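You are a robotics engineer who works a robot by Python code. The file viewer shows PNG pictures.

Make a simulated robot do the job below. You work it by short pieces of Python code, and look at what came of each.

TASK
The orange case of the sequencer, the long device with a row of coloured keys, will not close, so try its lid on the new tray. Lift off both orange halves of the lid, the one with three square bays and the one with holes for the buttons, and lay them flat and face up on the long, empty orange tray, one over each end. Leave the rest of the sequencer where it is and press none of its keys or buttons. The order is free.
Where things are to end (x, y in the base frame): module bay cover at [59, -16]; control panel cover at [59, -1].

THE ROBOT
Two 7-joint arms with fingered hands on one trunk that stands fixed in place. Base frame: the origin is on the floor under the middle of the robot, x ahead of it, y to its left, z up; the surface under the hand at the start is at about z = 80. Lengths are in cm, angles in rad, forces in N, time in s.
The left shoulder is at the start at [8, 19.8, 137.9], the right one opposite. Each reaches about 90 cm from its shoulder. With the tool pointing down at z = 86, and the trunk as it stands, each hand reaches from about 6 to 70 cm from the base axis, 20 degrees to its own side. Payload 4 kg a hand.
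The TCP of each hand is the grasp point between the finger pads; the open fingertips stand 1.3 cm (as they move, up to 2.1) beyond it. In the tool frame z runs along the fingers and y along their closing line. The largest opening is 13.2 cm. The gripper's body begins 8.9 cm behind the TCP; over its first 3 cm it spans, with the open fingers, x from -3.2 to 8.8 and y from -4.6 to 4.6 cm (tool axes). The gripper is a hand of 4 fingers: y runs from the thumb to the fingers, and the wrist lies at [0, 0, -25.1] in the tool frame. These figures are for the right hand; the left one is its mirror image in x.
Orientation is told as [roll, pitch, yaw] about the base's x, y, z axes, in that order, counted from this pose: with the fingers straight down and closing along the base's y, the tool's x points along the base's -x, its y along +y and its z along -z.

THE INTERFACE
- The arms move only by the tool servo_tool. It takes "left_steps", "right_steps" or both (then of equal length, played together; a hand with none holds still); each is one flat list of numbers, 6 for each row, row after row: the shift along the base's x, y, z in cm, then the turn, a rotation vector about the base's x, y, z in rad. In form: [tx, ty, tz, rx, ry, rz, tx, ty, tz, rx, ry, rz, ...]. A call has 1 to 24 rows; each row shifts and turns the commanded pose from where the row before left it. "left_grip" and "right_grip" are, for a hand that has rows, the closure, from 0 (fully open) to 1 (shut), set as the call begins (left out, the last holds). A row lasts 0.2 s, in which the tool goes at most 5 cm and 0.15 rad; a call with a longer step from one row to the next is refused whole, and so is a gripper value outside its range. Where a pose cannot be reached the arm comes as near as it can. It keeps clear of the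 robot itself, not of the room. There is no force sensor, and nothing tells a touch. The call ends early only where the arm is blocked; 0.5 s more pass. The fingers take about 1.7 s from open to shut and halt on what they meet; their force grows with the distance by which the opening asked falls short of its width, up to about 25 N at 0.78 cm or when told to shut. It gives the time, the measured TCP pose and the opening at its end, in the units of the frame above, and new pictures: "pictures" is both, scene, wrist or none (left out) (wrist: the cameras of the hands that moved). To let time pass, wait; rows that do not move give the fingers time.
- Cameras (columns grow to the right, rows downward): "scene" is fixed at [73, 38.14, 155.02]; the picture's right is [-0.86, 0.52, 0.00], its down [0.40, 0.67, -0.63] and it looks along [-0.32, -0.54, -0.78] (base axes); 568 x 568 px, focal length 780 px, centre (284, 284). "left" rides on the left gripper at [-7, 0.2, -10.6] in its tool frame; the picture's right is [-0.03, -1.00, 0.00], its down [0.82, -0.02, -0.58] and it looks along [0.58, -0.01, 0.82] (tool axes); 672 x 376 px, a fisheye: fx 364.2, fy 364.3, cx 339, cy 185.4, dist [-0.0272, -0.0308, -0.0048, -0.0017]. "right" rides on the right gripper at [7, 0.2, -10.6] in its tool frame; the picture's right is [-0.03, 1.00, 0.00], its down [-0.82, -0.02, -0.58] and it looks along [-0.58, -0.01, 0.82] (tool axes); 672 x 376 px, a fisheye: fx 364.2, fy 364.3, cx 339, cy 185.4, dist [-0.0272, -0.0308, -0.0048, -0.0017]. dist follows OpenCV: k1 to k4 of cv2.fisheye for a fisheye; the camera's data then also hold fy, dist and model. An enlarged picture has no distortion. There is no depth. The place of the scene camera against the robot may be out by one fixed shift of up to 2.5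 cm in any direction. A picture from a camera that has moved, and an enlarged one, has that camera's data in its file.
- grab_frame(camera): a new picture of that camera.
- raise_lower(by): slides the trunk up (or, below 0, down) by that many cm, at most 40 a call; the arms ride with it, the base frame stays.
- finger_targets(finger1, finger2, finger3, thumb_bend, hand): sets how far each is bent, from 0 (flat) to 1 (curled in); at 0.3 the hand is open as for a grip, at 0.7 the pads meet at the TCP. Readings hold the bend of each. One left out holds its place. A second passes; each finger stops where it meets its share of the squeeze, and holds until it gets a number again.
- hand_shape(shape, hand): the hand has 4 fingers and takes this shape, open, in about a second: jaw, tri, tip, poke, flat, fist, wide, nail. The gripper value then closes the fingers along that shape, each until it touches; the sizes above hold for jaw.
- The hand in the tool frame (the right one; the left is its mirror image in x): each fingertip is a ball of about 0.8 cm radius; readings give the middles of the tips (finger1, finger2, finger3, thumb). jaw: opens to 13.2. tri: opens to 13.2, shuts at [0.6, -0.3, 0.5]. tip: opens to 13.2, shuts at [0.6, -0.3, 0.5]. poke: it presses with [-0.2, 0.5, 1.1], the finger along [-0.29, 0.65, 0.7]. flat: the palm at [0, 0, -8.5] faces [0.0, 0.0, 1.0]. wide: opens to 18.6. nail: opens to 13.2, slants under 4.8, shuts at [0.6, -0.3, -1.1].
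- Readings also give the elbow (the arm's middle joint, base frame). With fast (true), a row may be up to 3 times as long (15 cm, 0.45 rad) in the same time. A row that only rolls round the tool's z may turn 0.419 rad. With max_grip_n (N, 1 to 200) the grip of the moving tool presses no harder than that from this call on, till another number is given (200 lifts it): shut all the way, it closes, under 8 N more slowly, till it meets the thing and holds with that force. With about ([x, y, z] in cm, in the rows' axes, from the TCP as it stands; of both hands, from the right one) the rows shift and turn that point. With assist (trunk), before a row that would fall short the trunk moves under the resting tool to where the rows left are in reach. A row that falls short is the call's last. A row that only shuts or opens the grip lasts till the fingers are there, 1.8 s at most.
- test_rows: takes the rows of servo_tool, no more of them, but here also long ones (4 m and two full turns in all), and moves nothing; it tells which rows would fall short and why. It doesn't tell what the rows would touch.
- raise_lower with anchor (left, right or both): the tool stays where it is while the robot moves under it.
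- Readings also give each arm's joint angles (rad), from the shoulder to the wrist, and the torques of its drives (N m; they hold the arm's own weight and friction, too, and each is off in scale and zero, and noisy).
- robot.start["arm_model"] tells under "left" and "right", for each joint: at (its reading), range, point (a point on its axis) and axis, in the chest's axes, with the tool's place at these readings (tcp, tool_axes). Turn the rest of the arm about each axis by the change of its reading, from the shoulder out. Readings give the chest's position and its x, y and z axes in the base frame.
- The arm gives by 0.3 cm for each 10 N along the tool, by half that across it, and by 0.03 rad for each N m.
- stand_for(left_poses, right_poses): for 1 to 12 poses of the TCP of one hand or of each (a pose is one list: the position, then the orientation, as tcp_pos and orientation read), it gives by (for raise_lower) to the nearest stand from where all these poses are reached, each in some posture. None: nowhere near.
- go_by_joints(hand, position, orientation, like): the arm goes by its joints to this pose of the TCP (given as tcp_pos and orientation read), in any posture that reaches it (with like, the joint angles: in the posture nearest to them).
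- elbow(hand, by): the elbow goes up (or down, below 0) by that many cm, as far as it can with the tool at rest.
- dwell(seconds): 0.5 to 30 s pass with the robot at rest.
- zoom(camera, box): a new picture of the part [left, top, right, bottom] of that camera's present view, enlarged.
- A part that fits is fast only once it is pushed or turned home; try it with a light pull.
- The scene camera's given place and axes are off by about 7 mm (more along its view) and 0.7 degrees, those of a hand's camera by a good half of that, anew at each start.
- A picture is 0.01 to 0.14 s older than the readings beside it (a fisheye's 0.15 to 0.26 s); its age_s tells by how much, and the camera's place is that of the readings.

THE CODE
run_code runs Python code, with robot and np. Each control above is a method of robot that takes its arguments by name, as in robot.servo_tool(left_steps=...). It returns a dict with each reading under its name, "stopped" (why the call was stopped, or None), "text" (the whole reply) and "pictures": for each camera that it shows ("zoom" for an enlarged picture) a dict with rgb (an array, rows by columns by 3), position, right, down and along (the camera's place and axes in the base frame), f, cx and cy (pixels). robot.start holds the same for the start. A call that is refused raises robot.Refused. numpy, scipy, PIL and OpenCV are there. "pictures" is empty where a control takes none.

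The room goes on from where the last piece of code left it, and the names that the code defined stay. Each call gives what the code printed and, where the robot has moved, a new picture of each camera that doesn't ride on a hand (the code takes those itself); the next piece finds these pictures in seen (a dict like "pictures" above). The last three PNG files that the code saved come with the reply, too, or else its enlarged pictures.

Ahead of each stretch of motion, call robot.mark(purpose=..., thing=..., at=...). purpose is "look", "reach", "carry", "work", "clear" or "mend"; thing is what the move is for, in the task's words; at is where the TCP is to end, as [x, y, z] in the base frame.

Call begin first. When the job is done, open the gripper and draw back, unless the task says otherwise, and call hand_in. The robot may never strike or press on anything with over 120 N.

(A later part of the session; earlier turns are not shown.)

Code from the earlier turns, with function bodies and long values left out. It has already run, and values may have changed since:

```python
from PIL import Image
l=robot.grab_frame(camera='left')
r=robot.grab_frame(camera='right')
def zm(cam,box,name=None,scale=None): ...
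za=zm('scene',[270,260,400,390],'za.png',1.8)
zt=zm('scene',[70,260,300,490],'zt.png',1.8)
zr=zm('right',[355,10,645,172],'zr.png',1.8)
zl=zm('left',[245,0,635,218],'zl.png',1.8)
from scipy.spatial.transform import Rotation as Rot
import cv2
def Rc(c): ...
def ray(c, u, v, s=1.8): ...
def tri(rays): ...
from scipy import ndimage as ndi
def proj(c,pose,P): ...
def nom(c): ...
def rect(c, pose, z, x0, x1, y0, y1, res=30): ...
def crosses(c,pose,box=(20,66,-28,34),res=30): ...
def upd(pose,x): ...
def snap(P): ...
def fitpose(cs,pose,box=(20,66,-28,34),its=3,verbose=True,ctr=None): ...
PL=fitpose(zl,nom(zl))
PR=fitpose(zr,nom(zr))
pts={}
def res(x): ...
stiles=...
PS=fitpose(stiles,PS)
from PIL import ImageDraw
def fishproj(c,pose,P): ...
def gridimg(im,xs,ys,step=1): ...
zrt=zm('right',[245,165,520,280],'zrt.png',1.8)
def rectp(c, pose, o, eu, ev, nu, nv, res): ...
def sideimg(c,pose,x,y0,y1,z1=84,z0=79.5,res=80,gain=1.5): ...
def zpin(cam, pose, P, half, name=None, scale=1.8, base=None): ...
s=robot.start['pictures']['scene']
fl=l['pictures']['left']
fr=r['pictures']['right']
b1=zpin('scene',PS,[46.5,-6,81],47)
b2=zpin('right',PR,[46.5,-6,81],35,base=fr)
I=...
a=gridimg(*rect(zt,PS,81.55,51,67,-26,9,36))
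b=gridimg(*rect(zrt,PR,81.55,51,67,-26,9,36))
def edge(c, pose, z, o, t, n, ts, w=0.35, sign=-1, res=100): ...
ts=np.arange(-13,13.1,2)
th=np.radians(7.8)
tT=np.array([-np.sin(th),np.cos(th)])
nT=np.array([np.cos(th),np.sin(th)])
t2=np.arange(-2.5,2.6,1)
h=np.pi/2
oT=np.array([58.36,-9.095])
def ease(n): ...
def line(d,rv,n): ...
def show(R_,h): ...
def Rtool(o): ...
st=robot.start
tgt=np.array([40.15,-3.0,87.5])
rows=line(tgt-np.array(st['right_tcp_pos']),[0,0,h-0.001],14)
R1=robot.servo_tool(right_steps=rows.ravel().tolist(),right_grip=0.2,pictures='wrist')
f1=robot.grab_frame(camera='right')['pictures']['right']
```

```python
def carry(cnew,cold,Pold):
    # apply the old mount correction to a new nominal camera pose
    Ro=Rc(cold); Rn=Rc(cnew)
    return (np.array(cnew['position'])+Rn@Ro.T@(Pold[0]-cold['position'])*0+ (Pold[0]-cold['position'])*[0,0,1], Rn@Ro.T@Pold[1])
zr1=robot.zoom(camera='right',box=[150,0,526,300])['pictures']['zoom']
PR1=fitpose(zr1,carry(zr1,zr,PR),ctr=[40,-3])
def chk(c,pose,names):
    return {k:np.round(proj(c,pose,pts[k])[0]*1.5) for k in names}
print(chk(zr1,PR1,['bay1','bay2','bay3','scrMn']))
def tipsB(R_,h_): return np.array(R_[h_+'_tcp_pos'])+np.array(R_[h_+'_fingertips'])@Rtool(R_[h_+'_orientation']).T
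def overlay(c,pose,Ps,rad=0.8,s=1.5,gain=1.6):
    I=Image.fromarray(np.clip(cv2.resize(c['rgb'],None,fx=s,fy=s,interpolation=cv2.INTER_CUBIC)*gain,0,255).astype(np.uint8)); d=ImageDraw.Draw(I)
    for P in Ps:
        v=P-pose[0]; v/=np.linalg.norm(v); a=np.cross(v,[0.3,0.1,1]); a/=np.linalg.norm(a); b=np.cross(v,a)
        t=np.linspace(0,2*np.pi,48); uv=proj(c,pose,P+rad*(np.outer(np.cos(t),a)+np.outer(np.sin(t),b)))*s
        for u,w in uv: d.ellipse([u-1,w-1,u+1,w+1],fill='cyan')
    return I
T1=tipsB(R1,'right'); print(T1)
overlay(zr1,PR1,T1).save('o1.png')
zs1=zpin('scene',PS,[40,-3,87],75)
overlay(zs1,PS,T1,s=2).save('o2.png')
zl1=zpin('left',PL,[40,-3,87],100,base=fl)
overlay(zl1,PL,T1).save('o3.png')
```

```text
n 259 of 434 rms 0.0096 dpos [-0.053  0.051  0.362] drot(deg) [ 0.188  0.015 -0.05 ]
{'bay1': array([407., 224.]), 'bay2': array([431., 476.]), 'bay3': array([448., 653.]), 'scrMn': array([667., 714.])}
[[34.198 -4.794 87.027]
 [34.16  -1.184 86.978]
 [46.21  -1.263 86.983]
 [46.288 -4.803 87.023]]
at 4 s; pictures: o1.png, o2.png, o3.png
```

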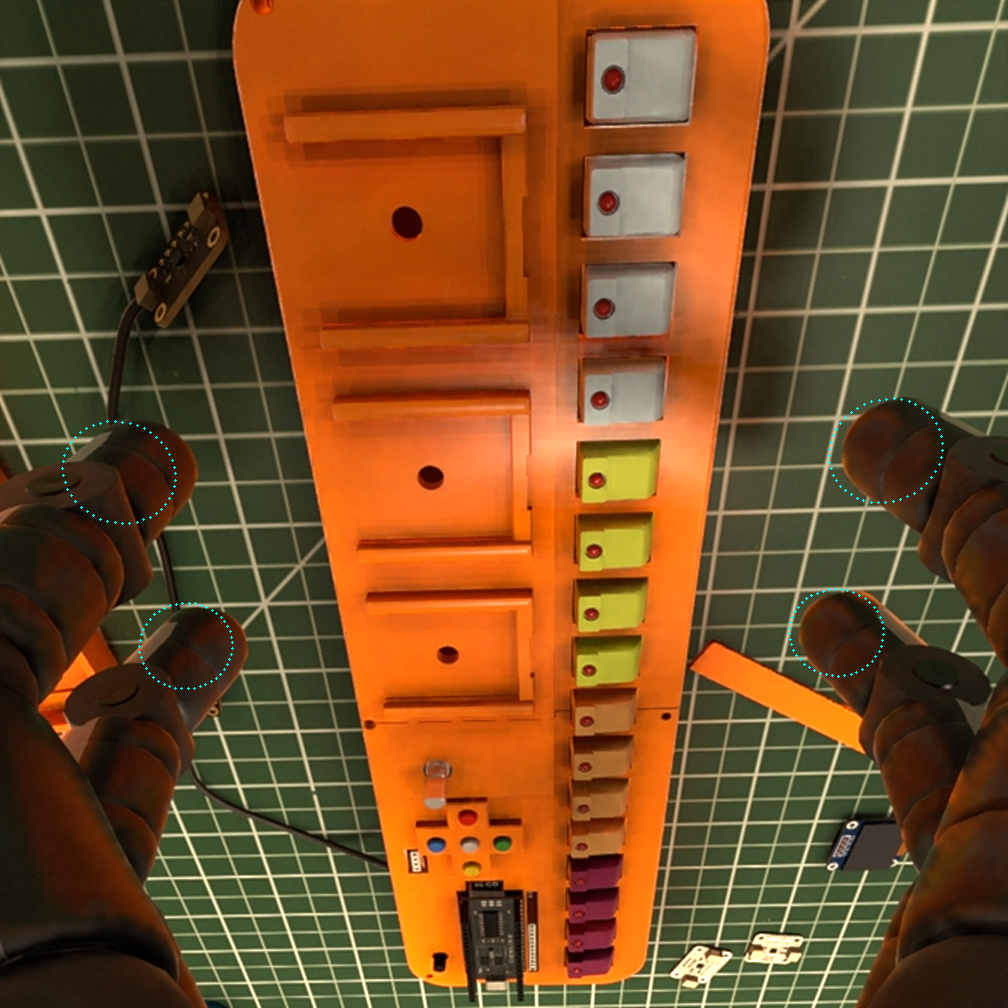

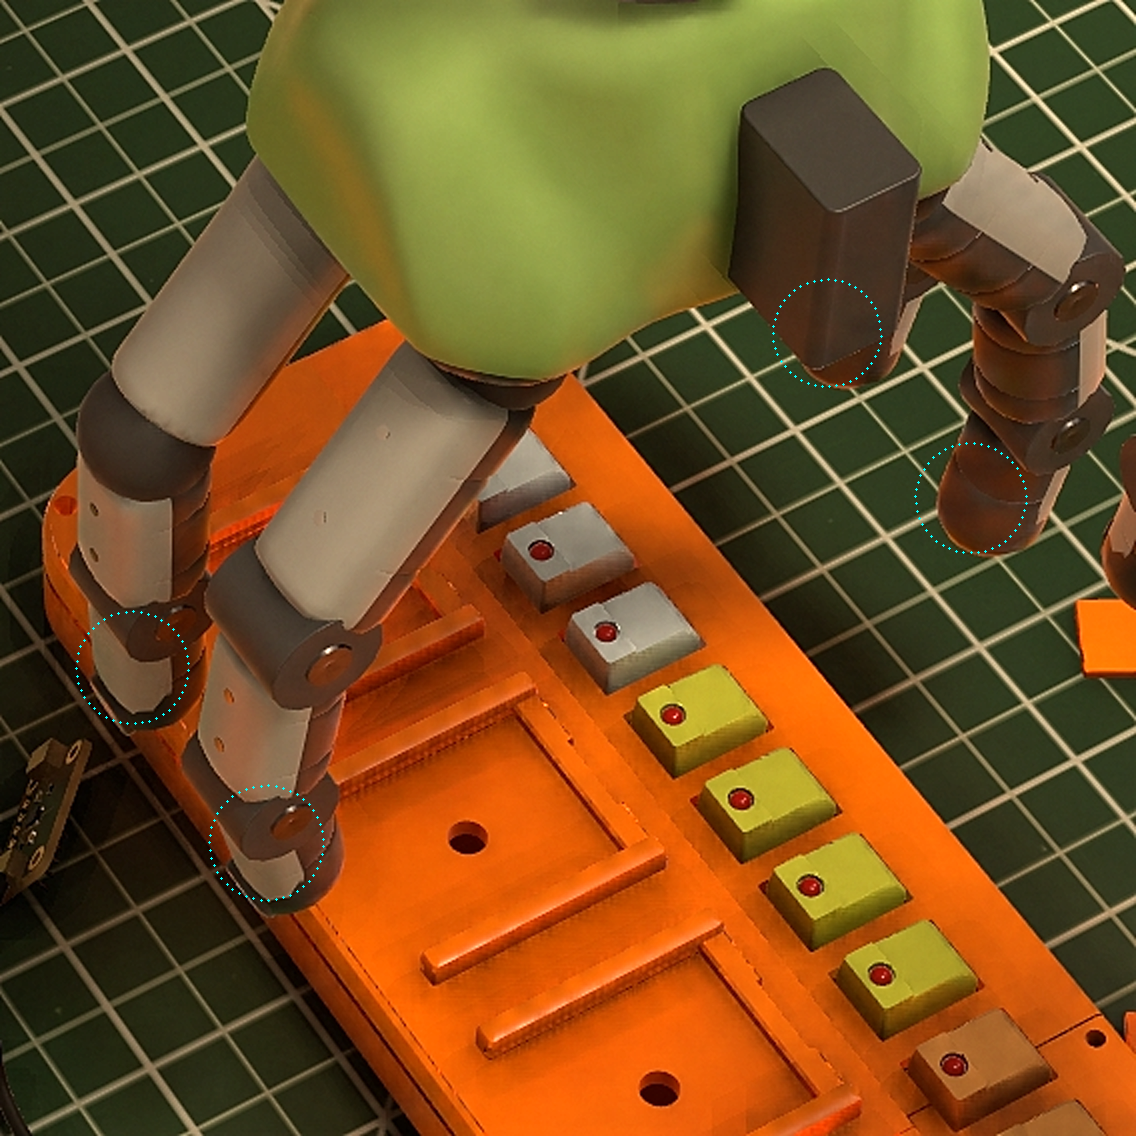

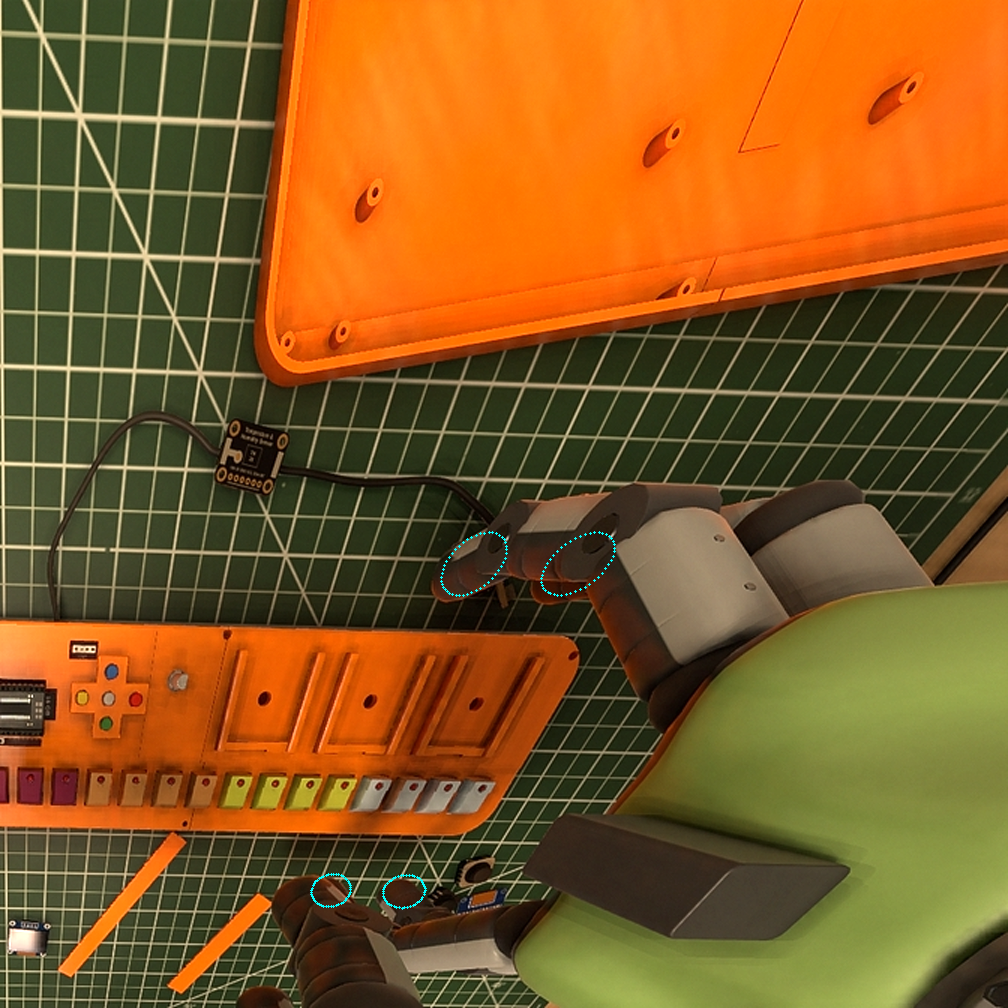

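```python
def tile(c,pose,P,s=0.85,rad=0.8,size=500):
    # re-centred virtual view about P, 3 cm wide
    v=P-pose[0]; D=np.linalg.norm(v); v/=D
    a=np.cross(v,[0,0,1.]); a/=np.linalg.norm(a); b=np.cross(v,a)
    im=rectp(c,pose,P-1.5*a-1.5*b,a,b,3,3,size/3)
    im=(255*(np.clip(im/255*1.6,0,1))**0.75).astype(np.uint8)
    I=Image.fromarray(im); d=ImageDraw.Draw(I)
    for t in np.linspace(0,2*np.pi,48):
        u=size/2+rad*size/3*np.cos(t); w=size/2+rad*size/3*np.sin(t); d.ellipse([u-1,w-1,u+1,w+1],fill='cyan')
    d.line([(size/2-5,size/2),(size/2+5,size/2)],fill='cyan'); d.line([(size/2,size/2-5),(size/2,size/2+5)],fill='cyan')
    return np.array(I),(v,a,b)
off=np.array([-0.25,0.1,-0.1])
views=[('scene',PS,None,1,47),('scene',PS,None,2,47),('left',PL,fl,2,32),('right',PR1,f1,0,45),('right',PR1,f1,1,45),('right',PR1,f1,2,45),('right',PR1,f1,3,45),('left',PL,fl,0,32)]
zz=[zpin(cam,p,T1[i]+off,hh,base=b_) for cam,p,b_,i,hh in views]
def sheet(off):
    tl=[tile(z,v[1],T1[v[3]]+off,size=420) for z,v in zip(zz,views)]
    Image.fromarray(np.vstack([np.hstack([t[0] for t in tl[:4]]),np.hstack([t[0] for t in tl[4:]])])).save('tips.png')
    return tl
tl=sheet(off)
for t in tl: print(np.array(t[1]).round(2).tolist())
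```

```text
[[-0.43, -0.45, -0.78], [-0.72, 0.7, 0.0], [0.55, 0.56, -0.62]]
[[-0.31, -0.47, -0.83], [-0.83, 0.55, 0.0], [0.45, 0.69, -0.56]]
[[0.11, -0.58, -0.81], [-0.98, -0.18, 0.0], [-0.14, 0.79, -0.59]]
[[-0.43, 0.38, -0.82], [0.66, 0.75, -0.0], [0.62, -0.54, -0.58]]
[[-0.39, 0.57, -0.73], [0.83, 0.56, -0.0], [0.41, -0.6, -0.69]]
[[0.38, 0.56, -0.73], [0.83, -0.56, 0.0], [-0.41, -0.61, -0.68]]
[[0.43, 0.38, -0.82], [0.66, -0.75, 0.0], [-0.62, -0.54, -0.58]]
[[-0.31, -0.63, -0.71], [-0.9, 0.44, 0.0], [0.31, 0.64, -0.7]]
at 4 s; pictures: tips.png
```

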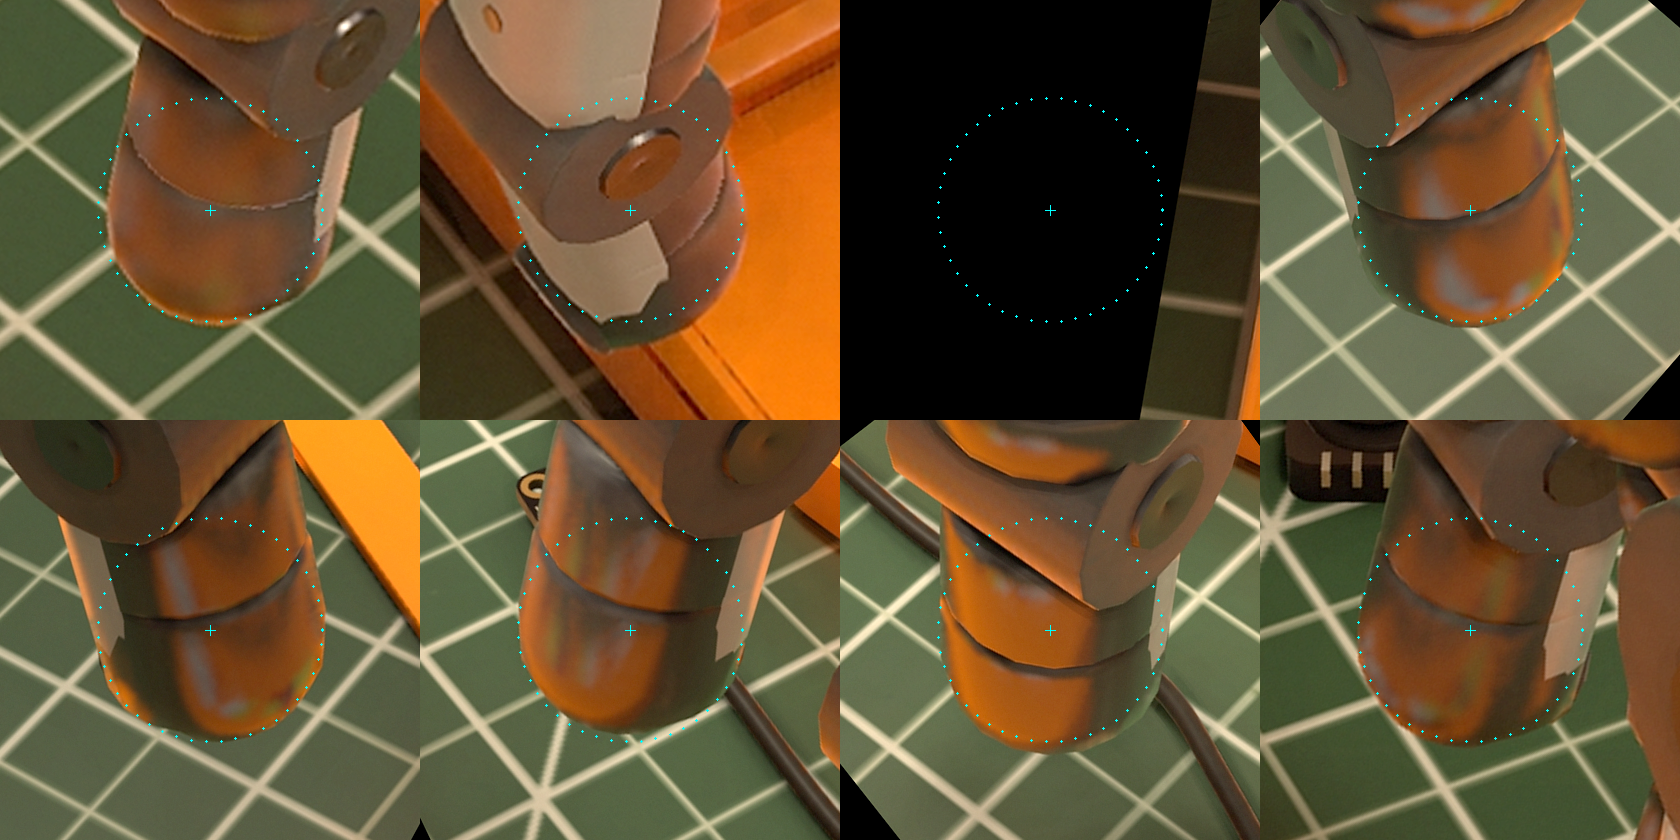

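```python
offR=np.array([-0.25,0.1,-0.12])
rows=line([0.11,0,-4.80],[0,0,0],6)
R2=robot.servo_tool(right_steps=rows.ravel().tolist())
show(R2,'right')
T2=tipsB(R2,'right'); print(T2+offR)
f2=robot.grab_frame(camera='right')['pictures']['right']
zr2=robot.zoom(camera='right',box=[150,0,526,300])['pictures']['zoom']
PR2=fitpose(zr2,carry(zr2,zr1,PR1),ctr=[40,-3])
overlay(zr2,PR2,T2+offR).save('o1.png')
zs2=zpin('scene',PS,[41,-3,83],60)
overlay(zs2,PS,T2+offR,s=2).save('o2.png')
```

```text
{'tcp_pos': [40.35, -2.94, 82.71], 'orientation': [0.002, -0.003, 1.57], 'width': 10.38, 'shape': 'jaw', 'bend': [0.38, 0.38, 0.38, 0.39], 'fingertips': [[1.78, 6.01, 0.46], [-1.83, 6.05, 0.52], [-1.76, -6.0, 0.49], [1.78, -6.08, 0.44]], 'joint angles': [-0.48, -0.382, 0.939, 1.058, 2.498, 1.97, -0.166], 'elbow': [12.67, -17.1, 110.1], "right joints allow a turn about the tool's z of": [3.316, -2.967]} None 5.6
[[34.088 -4.614 82.137]
 [34.05  -1.004 82.088]
 [46.1   -1.083 82.093]
 [46.178 -4.623 82.133]]
 n 87 of 121 rms 0.0091 dpos [-0.098  0.026  0.243] drot(deg) [ 0.188  0.086 -0.193]
at 6 s; pictures: scene, o1.png, o2.png
```

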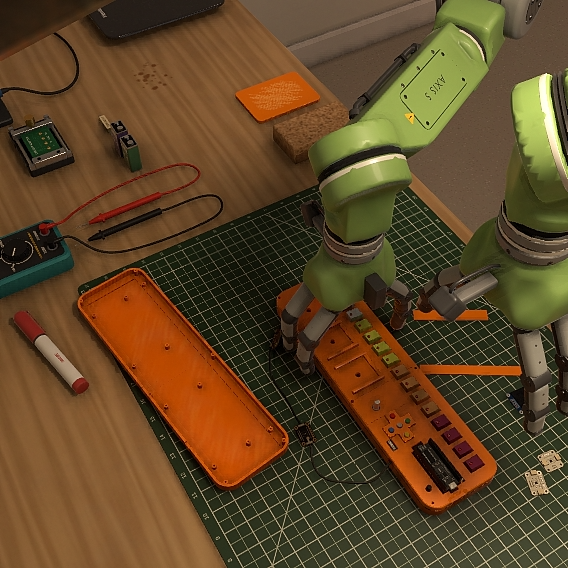

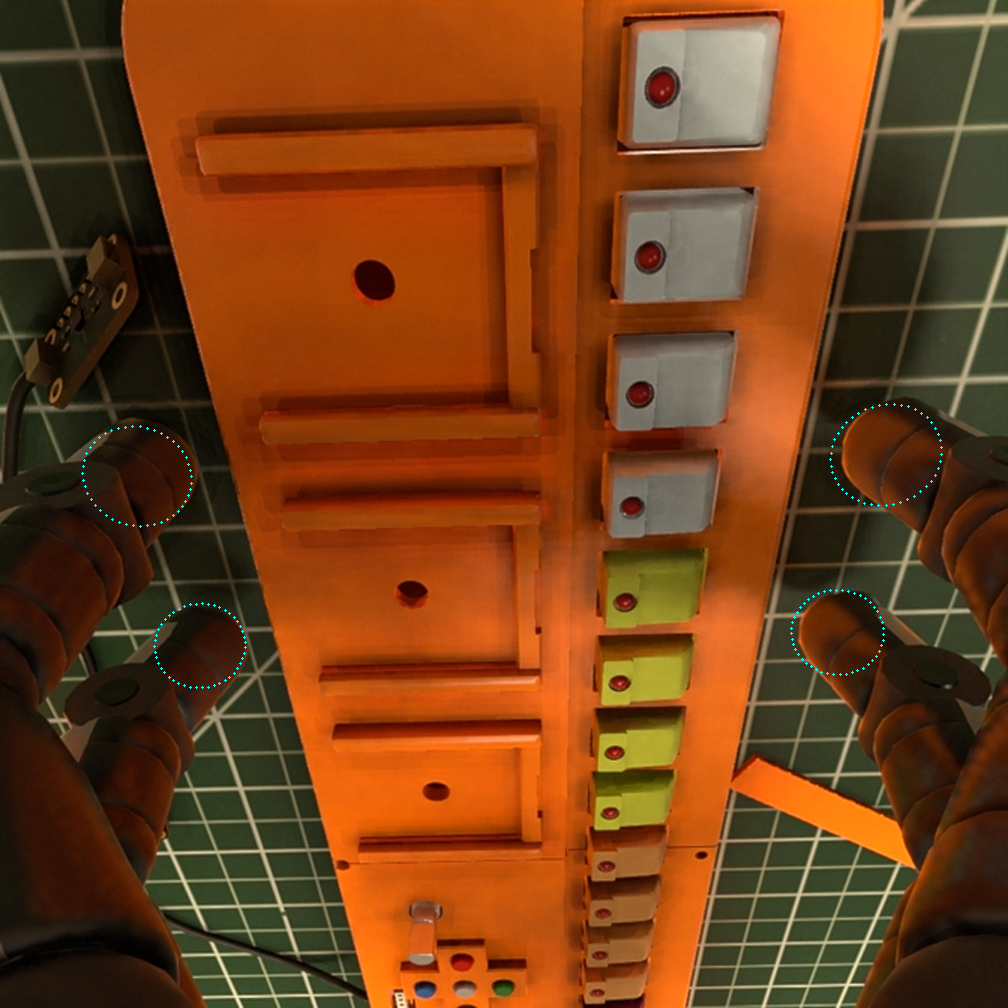

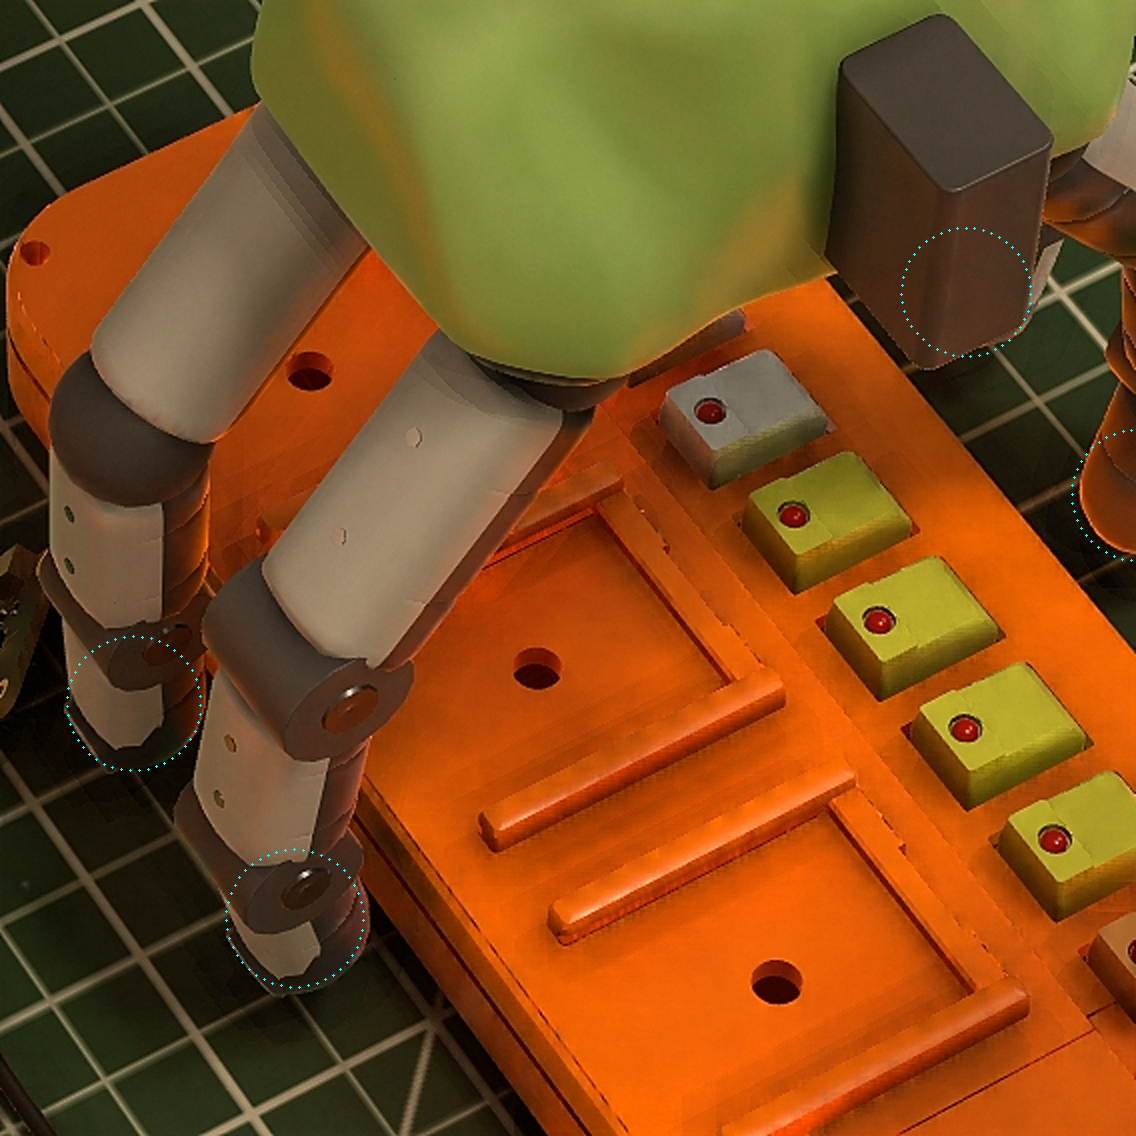

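```python
R3=robot.servo_tool(right_steps=[0,0,0,0,0,0],right_grip=1.0,max_grip_n=10)
show(R3,'right')
T3=tipsB(R3,'right'); print(T3+offR)
f3=robot.grab_frame(camera='right')['pictures']['right']
zr3=robot.zoom(camera='right',box=[150,0,526,300])['pictures']['zoom']
PR3=fitpose(zr3,carry(zr3,zr2,PR2),ctr=[40,-3]); print(PR1[0],PR2[0],PR3[0])
overlay(zr3,PR3,T3+offR).save('o1.png')
zs3=zpin('scene',PS,[41,-3,83],60)
overlay(zs3,PS,T3+offR,s=2).save('o2.png')
```

```text
{'tcp_pos': [40.34, -2.95, 82.7], 'orientation': [0.002, -0.001, 1.57], 'width': 8.46, 'shape': 'jaw', 'bend': [0.45, 0.45, 0.43, 0.44], 'fingertips': [[1.81, 4.88, 0.5], [-1.75, 4.85, 0.53], [-1.77, -5.21, 0.53], [1.72, -5.1, 0.45]], 'joint angles': [-0.478, -0.384, 0.939, 1.058, 2.498, 1.97, -0.166], 'elbow': [13.08, -17.23, 110.33], "right joints allow a turn about the tool's z of": [3.316, -2.967]} None 7.3
[[35.208 -4.656 82.088]
 [35.24  -1.096 82.061]
 [45.3   -1.084 82.041]
 [45.188 -4.574 82.118]]
 n 72 of 100 rms 0.0077 dpos [-0.147  0.021  0.155] drot(deg) [ 0.203  0.039 -0.206]
[39.987 -9.969 98.292] [40.032 -9.964 93.633] [39.973 -9.979 93.545]
at 7 s; pictures: scene, o1.png, o2.png
```

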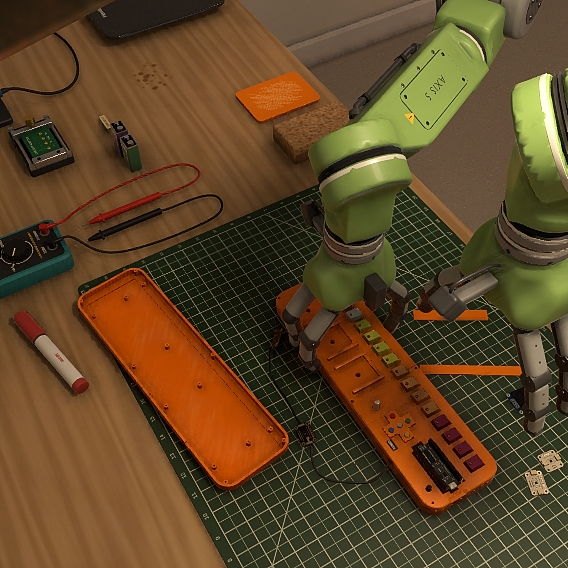

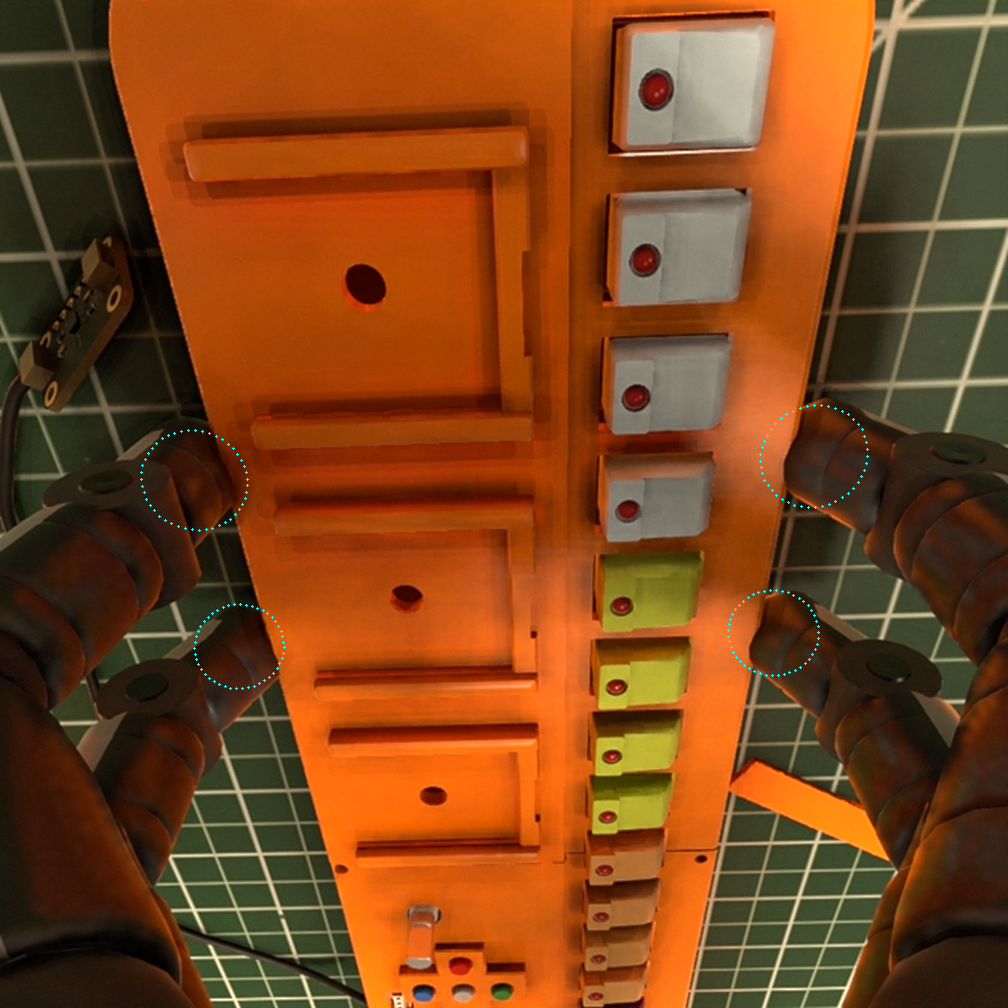

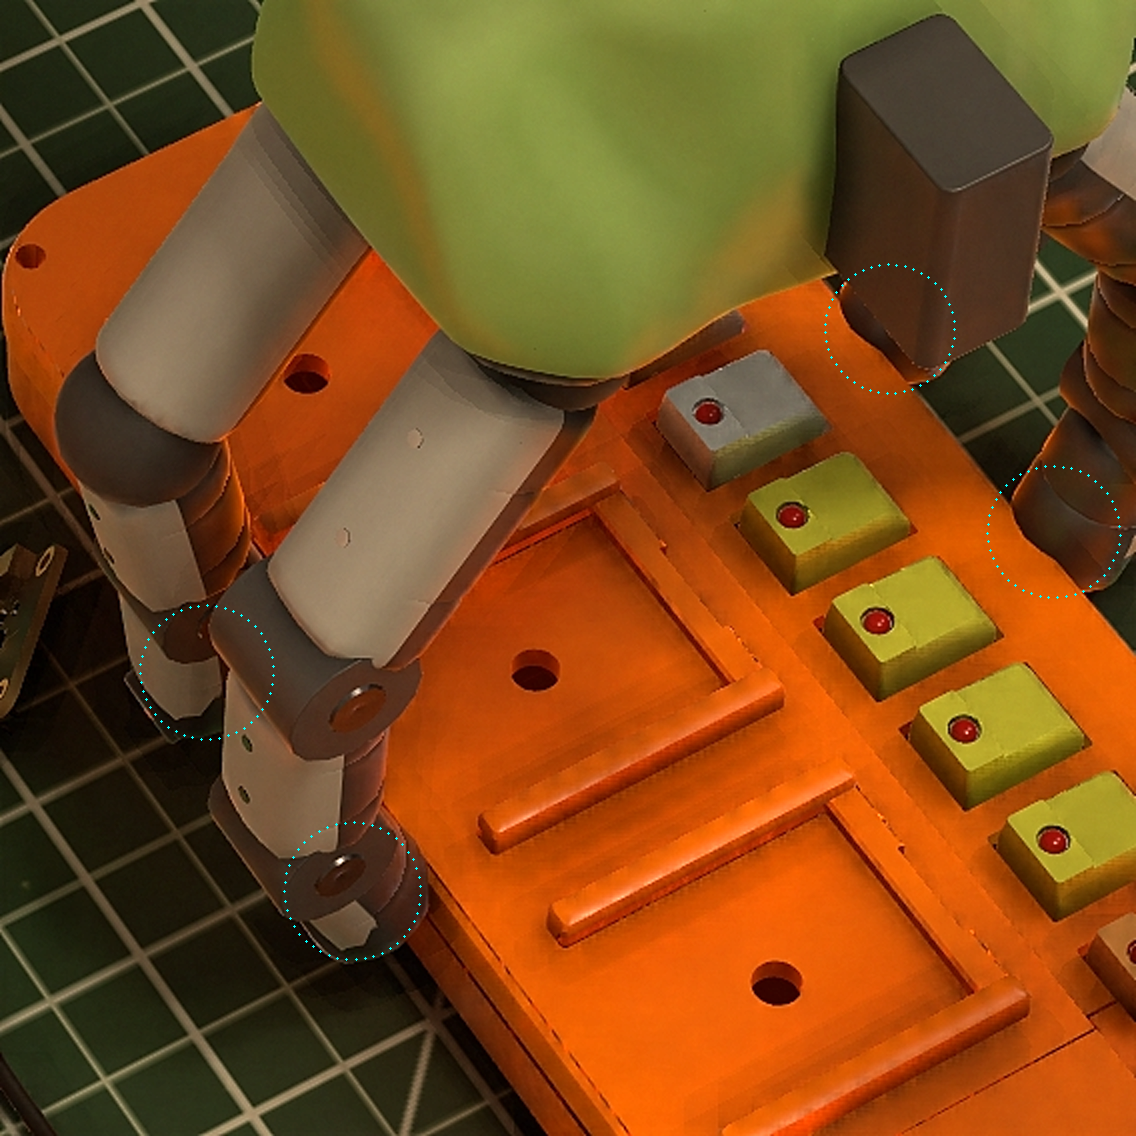

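```python
robot.mark(purpose='carry',thing='module bay cover',at=[59.55,-16.1,82.7])
R4=robot.servo_tool(right_steps=[0,0,0.15,0,0,0, 0,0,0.25,0,0,0, 0,0,0.3,0,0,0])
show(R4,'right')
zs4=zpin('scene',PS,[41,-3,83],75)
overlay(zs4,PS,[],s=2).save('o2.png')
zs4b=zpin('scene',PS,[43,4,82],47)
overlay(zs4b,PS,[],s=1.5).save('o1.png')
```

```text
{'tcp_pos': [40.27, -2.91, 83.28], 'orientation': [0.002, -0.001, 1.57], 'width': 8.46, 'shape': 'jaw', 'bend': [0.45, 0.45, 0.43, 0.44], 'fingertips': [[1.81, 4.88, 0.5], [-1.75, 4.85, 0.53], [-1.77, -5.21, 0.53], [1.72, -5.1, 0.45]], 'joint angles': [-0.478, -0.394, 0.956, 1.066, 2.485, 1.995, -0.178], 'elbow': [13.01, -17.14, 110.43], "right joints allow a turn about the tool's z of": [3.316, -2.967]} None 8.5
at 9 s; pictures: scene, o2.png, o1.png
```

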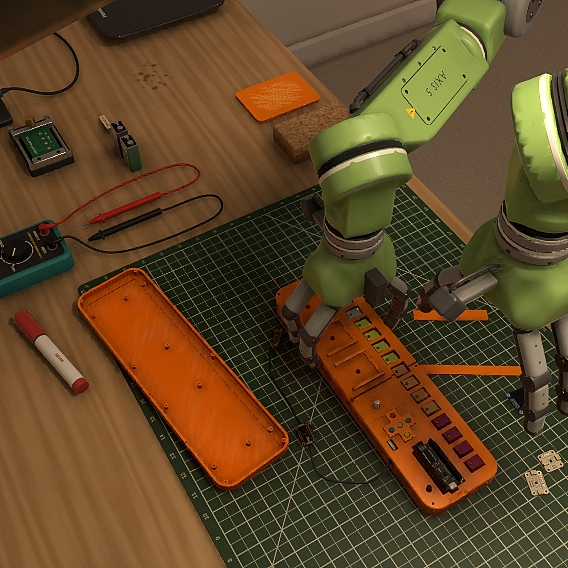

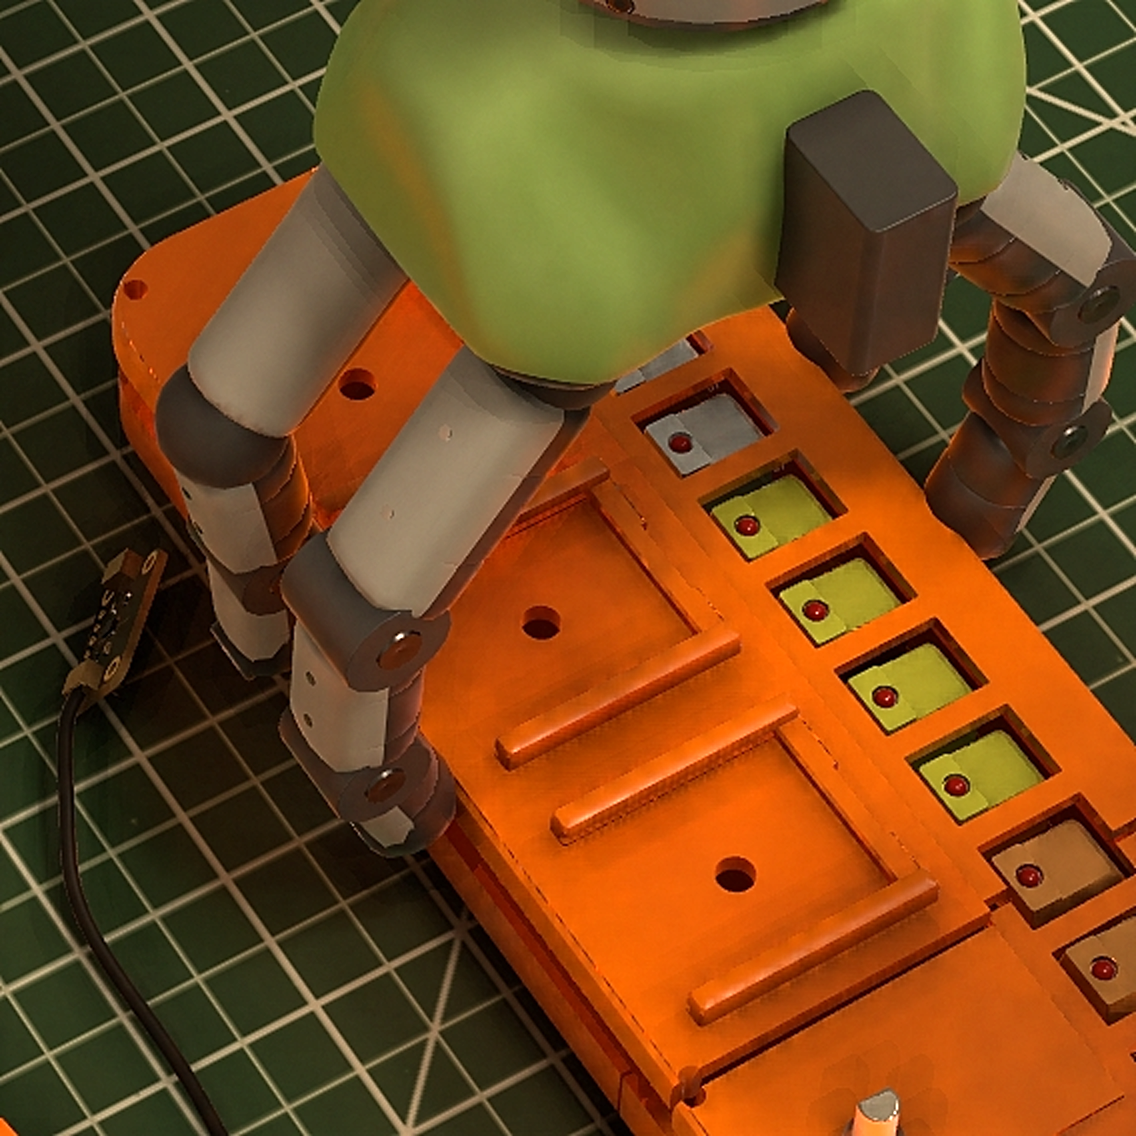

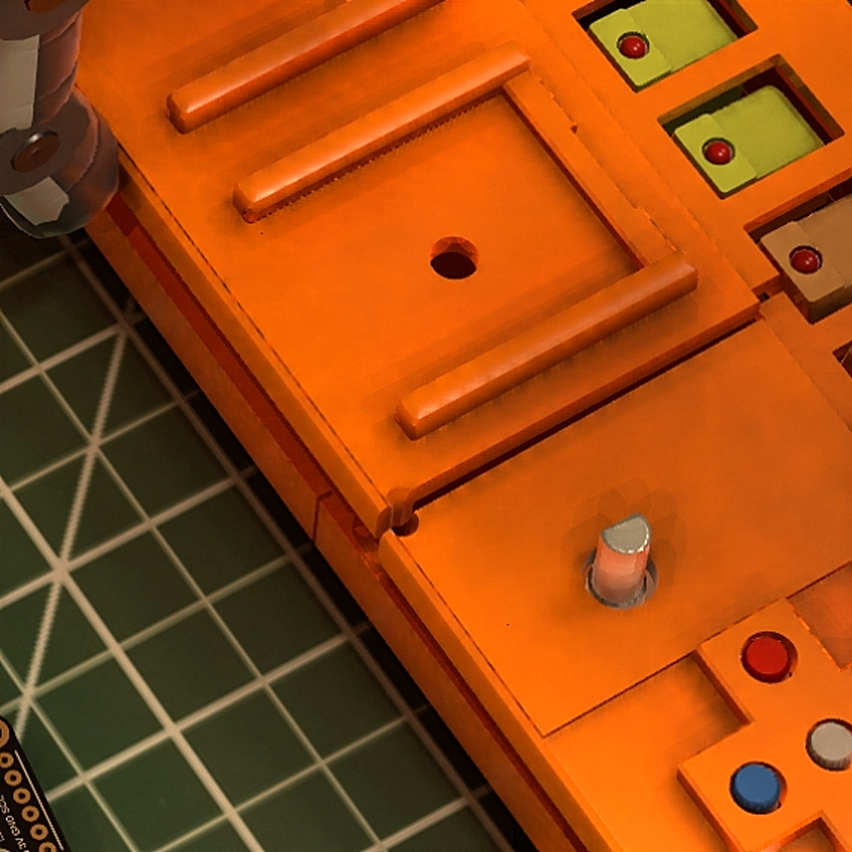

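```python
q1=zpin('scene',PS,[37.5,5,82.5],47); overlay(q1,PS,[],s=1.8,gain=1.4).save('o1.png')
q2=zpin('scene',PS,[41,12,82.5],85); overlay(q2,PS,[],s=2,gain=1.4).save('o2.png')
q3=zpin('left',PL,[40,5,82.5],75,base=fl); overlay(q3,PL,[],s=1.8,gain=1.4).save('o3.png')
```

```text
at 9 s; pictures: o1.png, o2.png, o3.png
```

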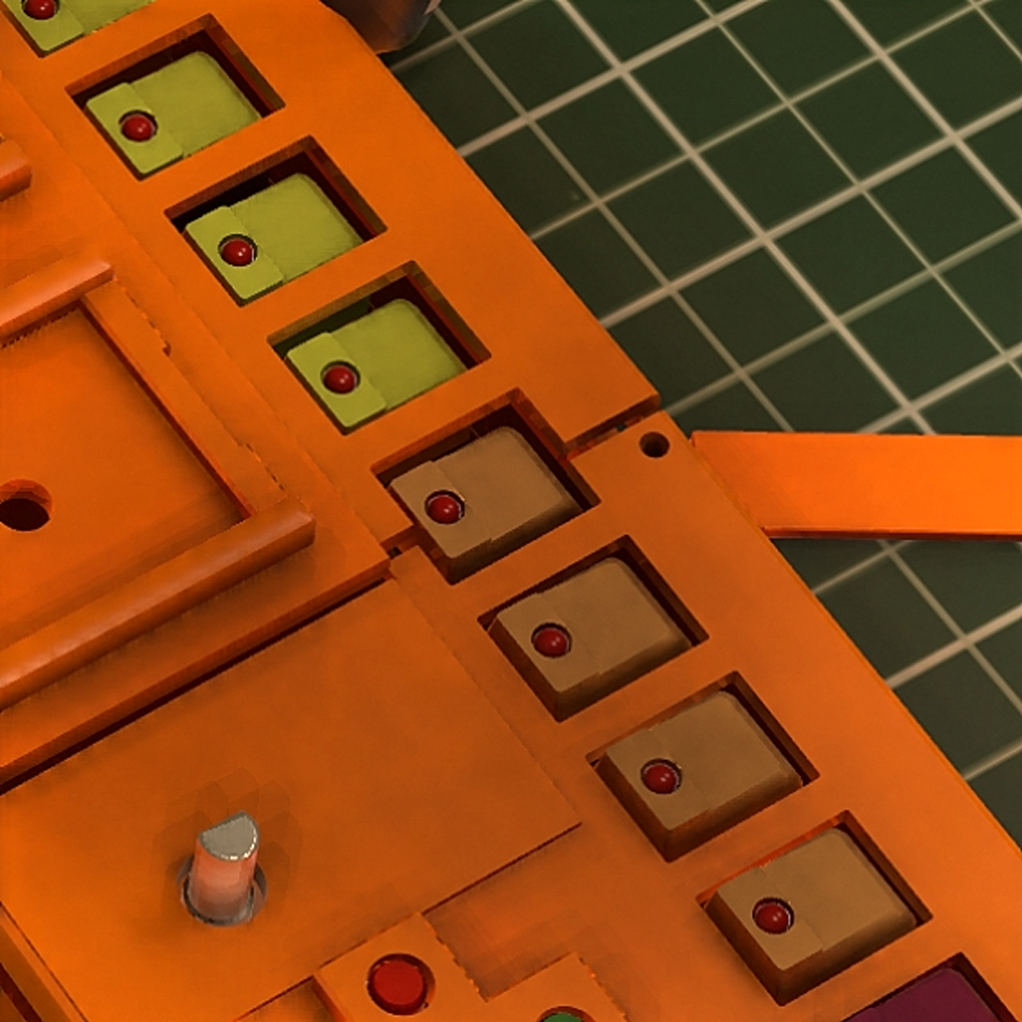

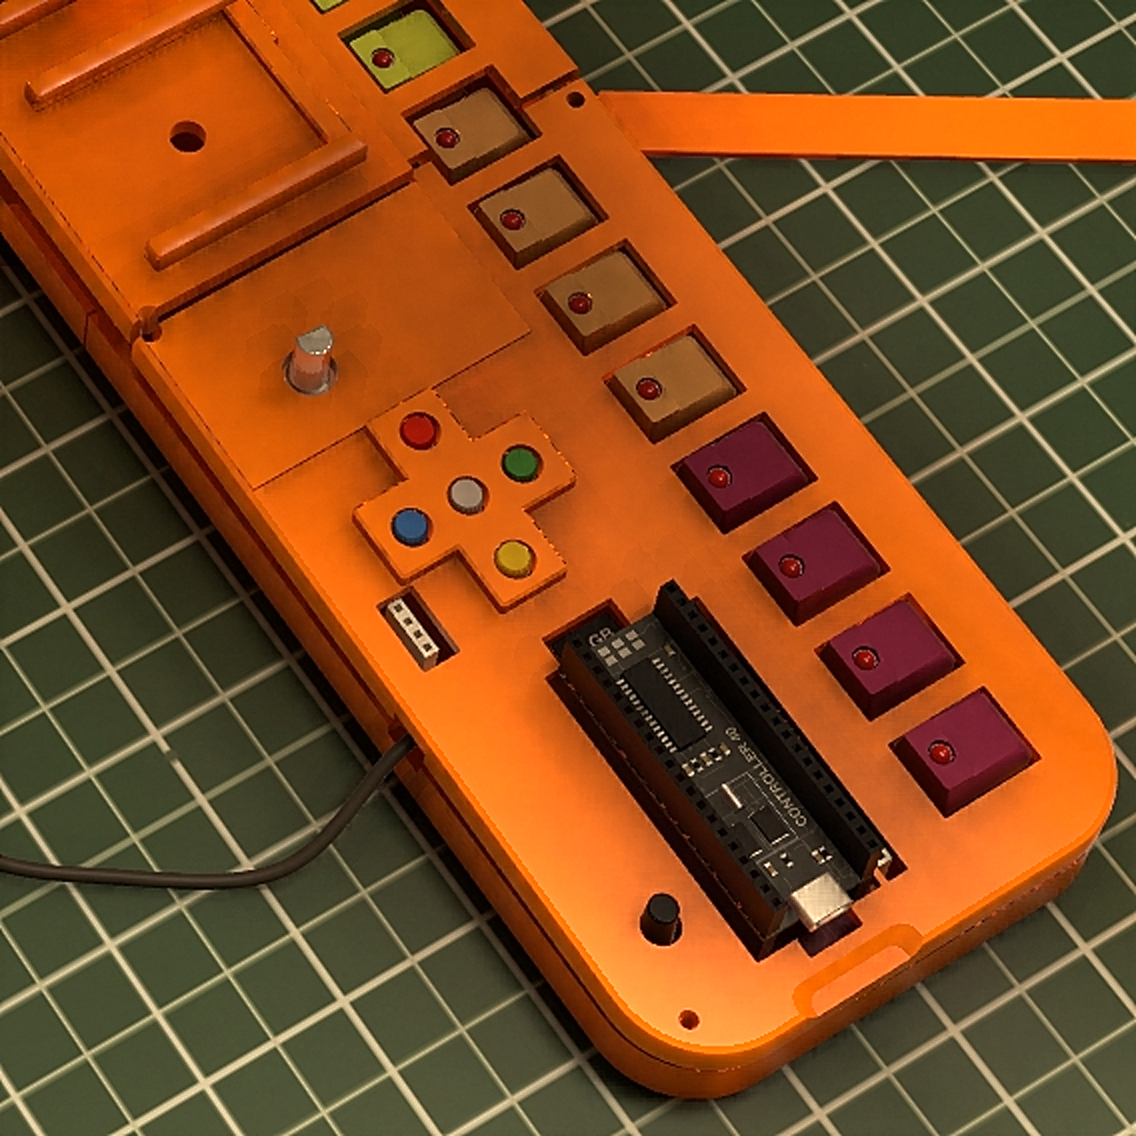

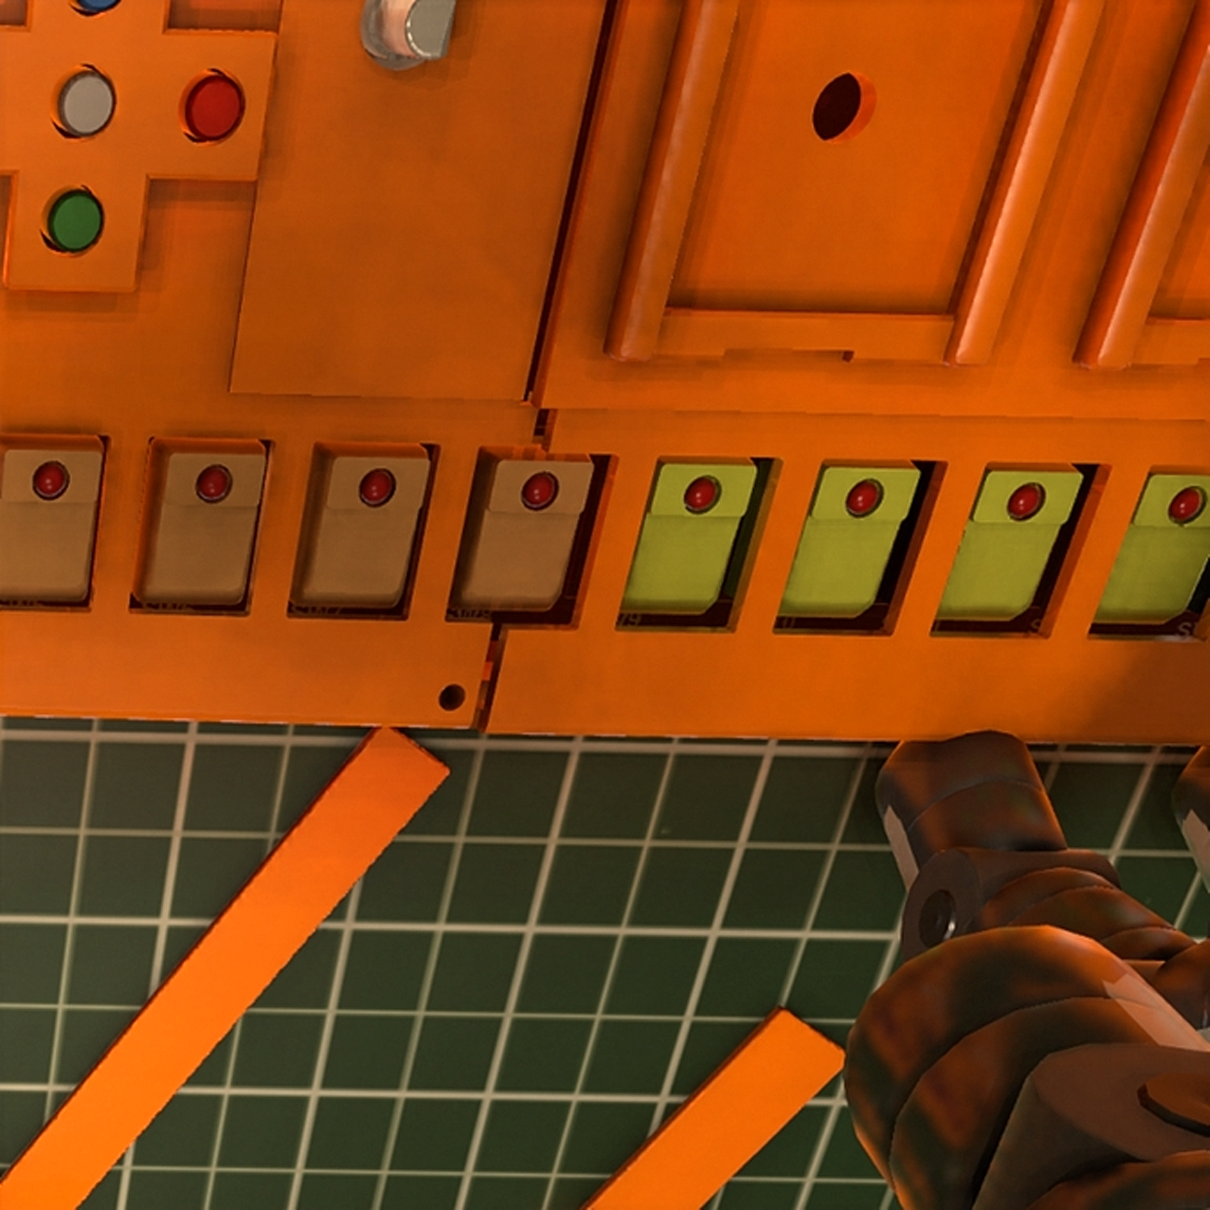

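```python
f4=robot.grab_frame(camera='right')['pictures']['right']
zr4=robot.zoom(camera='right',box=[150,0,526,300])['pictures']['zoom']
PR4=fitpose(zr4,carry(zr4,zr3,PR3),ctr=[40,-3]); print(PR4[0])
def big(c,n=800,gain=1.7,gam=0.8):
    return (255*np.clip(cv2.resize(c['rgb'],(n,n),interpolation=cv2.INTER_CUBIC)/255*gain,0,1)**gam).astype(np.uint8)
w1=zpin('left',PL,[36.2,4.9,82.7],14,base=fl)
w2=zpin('scene',PS,[36.2,4.9,82.7],12)
w3=zpin('right',PR4,[36.2,4.9,82.7],25,base=f4)
w4=zpin('scene',PS,[44.2,5.1,82.3],14)
Image.fromarray(np.vstack([np.hstack([big(w1,750,1.4),big(w2,750,1.4)]),np.hstack([big(w3,750,1.2),big(w4,750,1.4)])])).save('o1.png')
overlay(zr4,PR4,[],gain=1.2).save('o2.png')
```

```text
n 79 of 117 rms 0.0086 dpos [-0.263 -0.043  0.311] drot(deg) [ 0.113  0.105 -0.164]
[ 39.967 -10.043  94.191]
at 9 s; pictures: o1.png, o2.png
```

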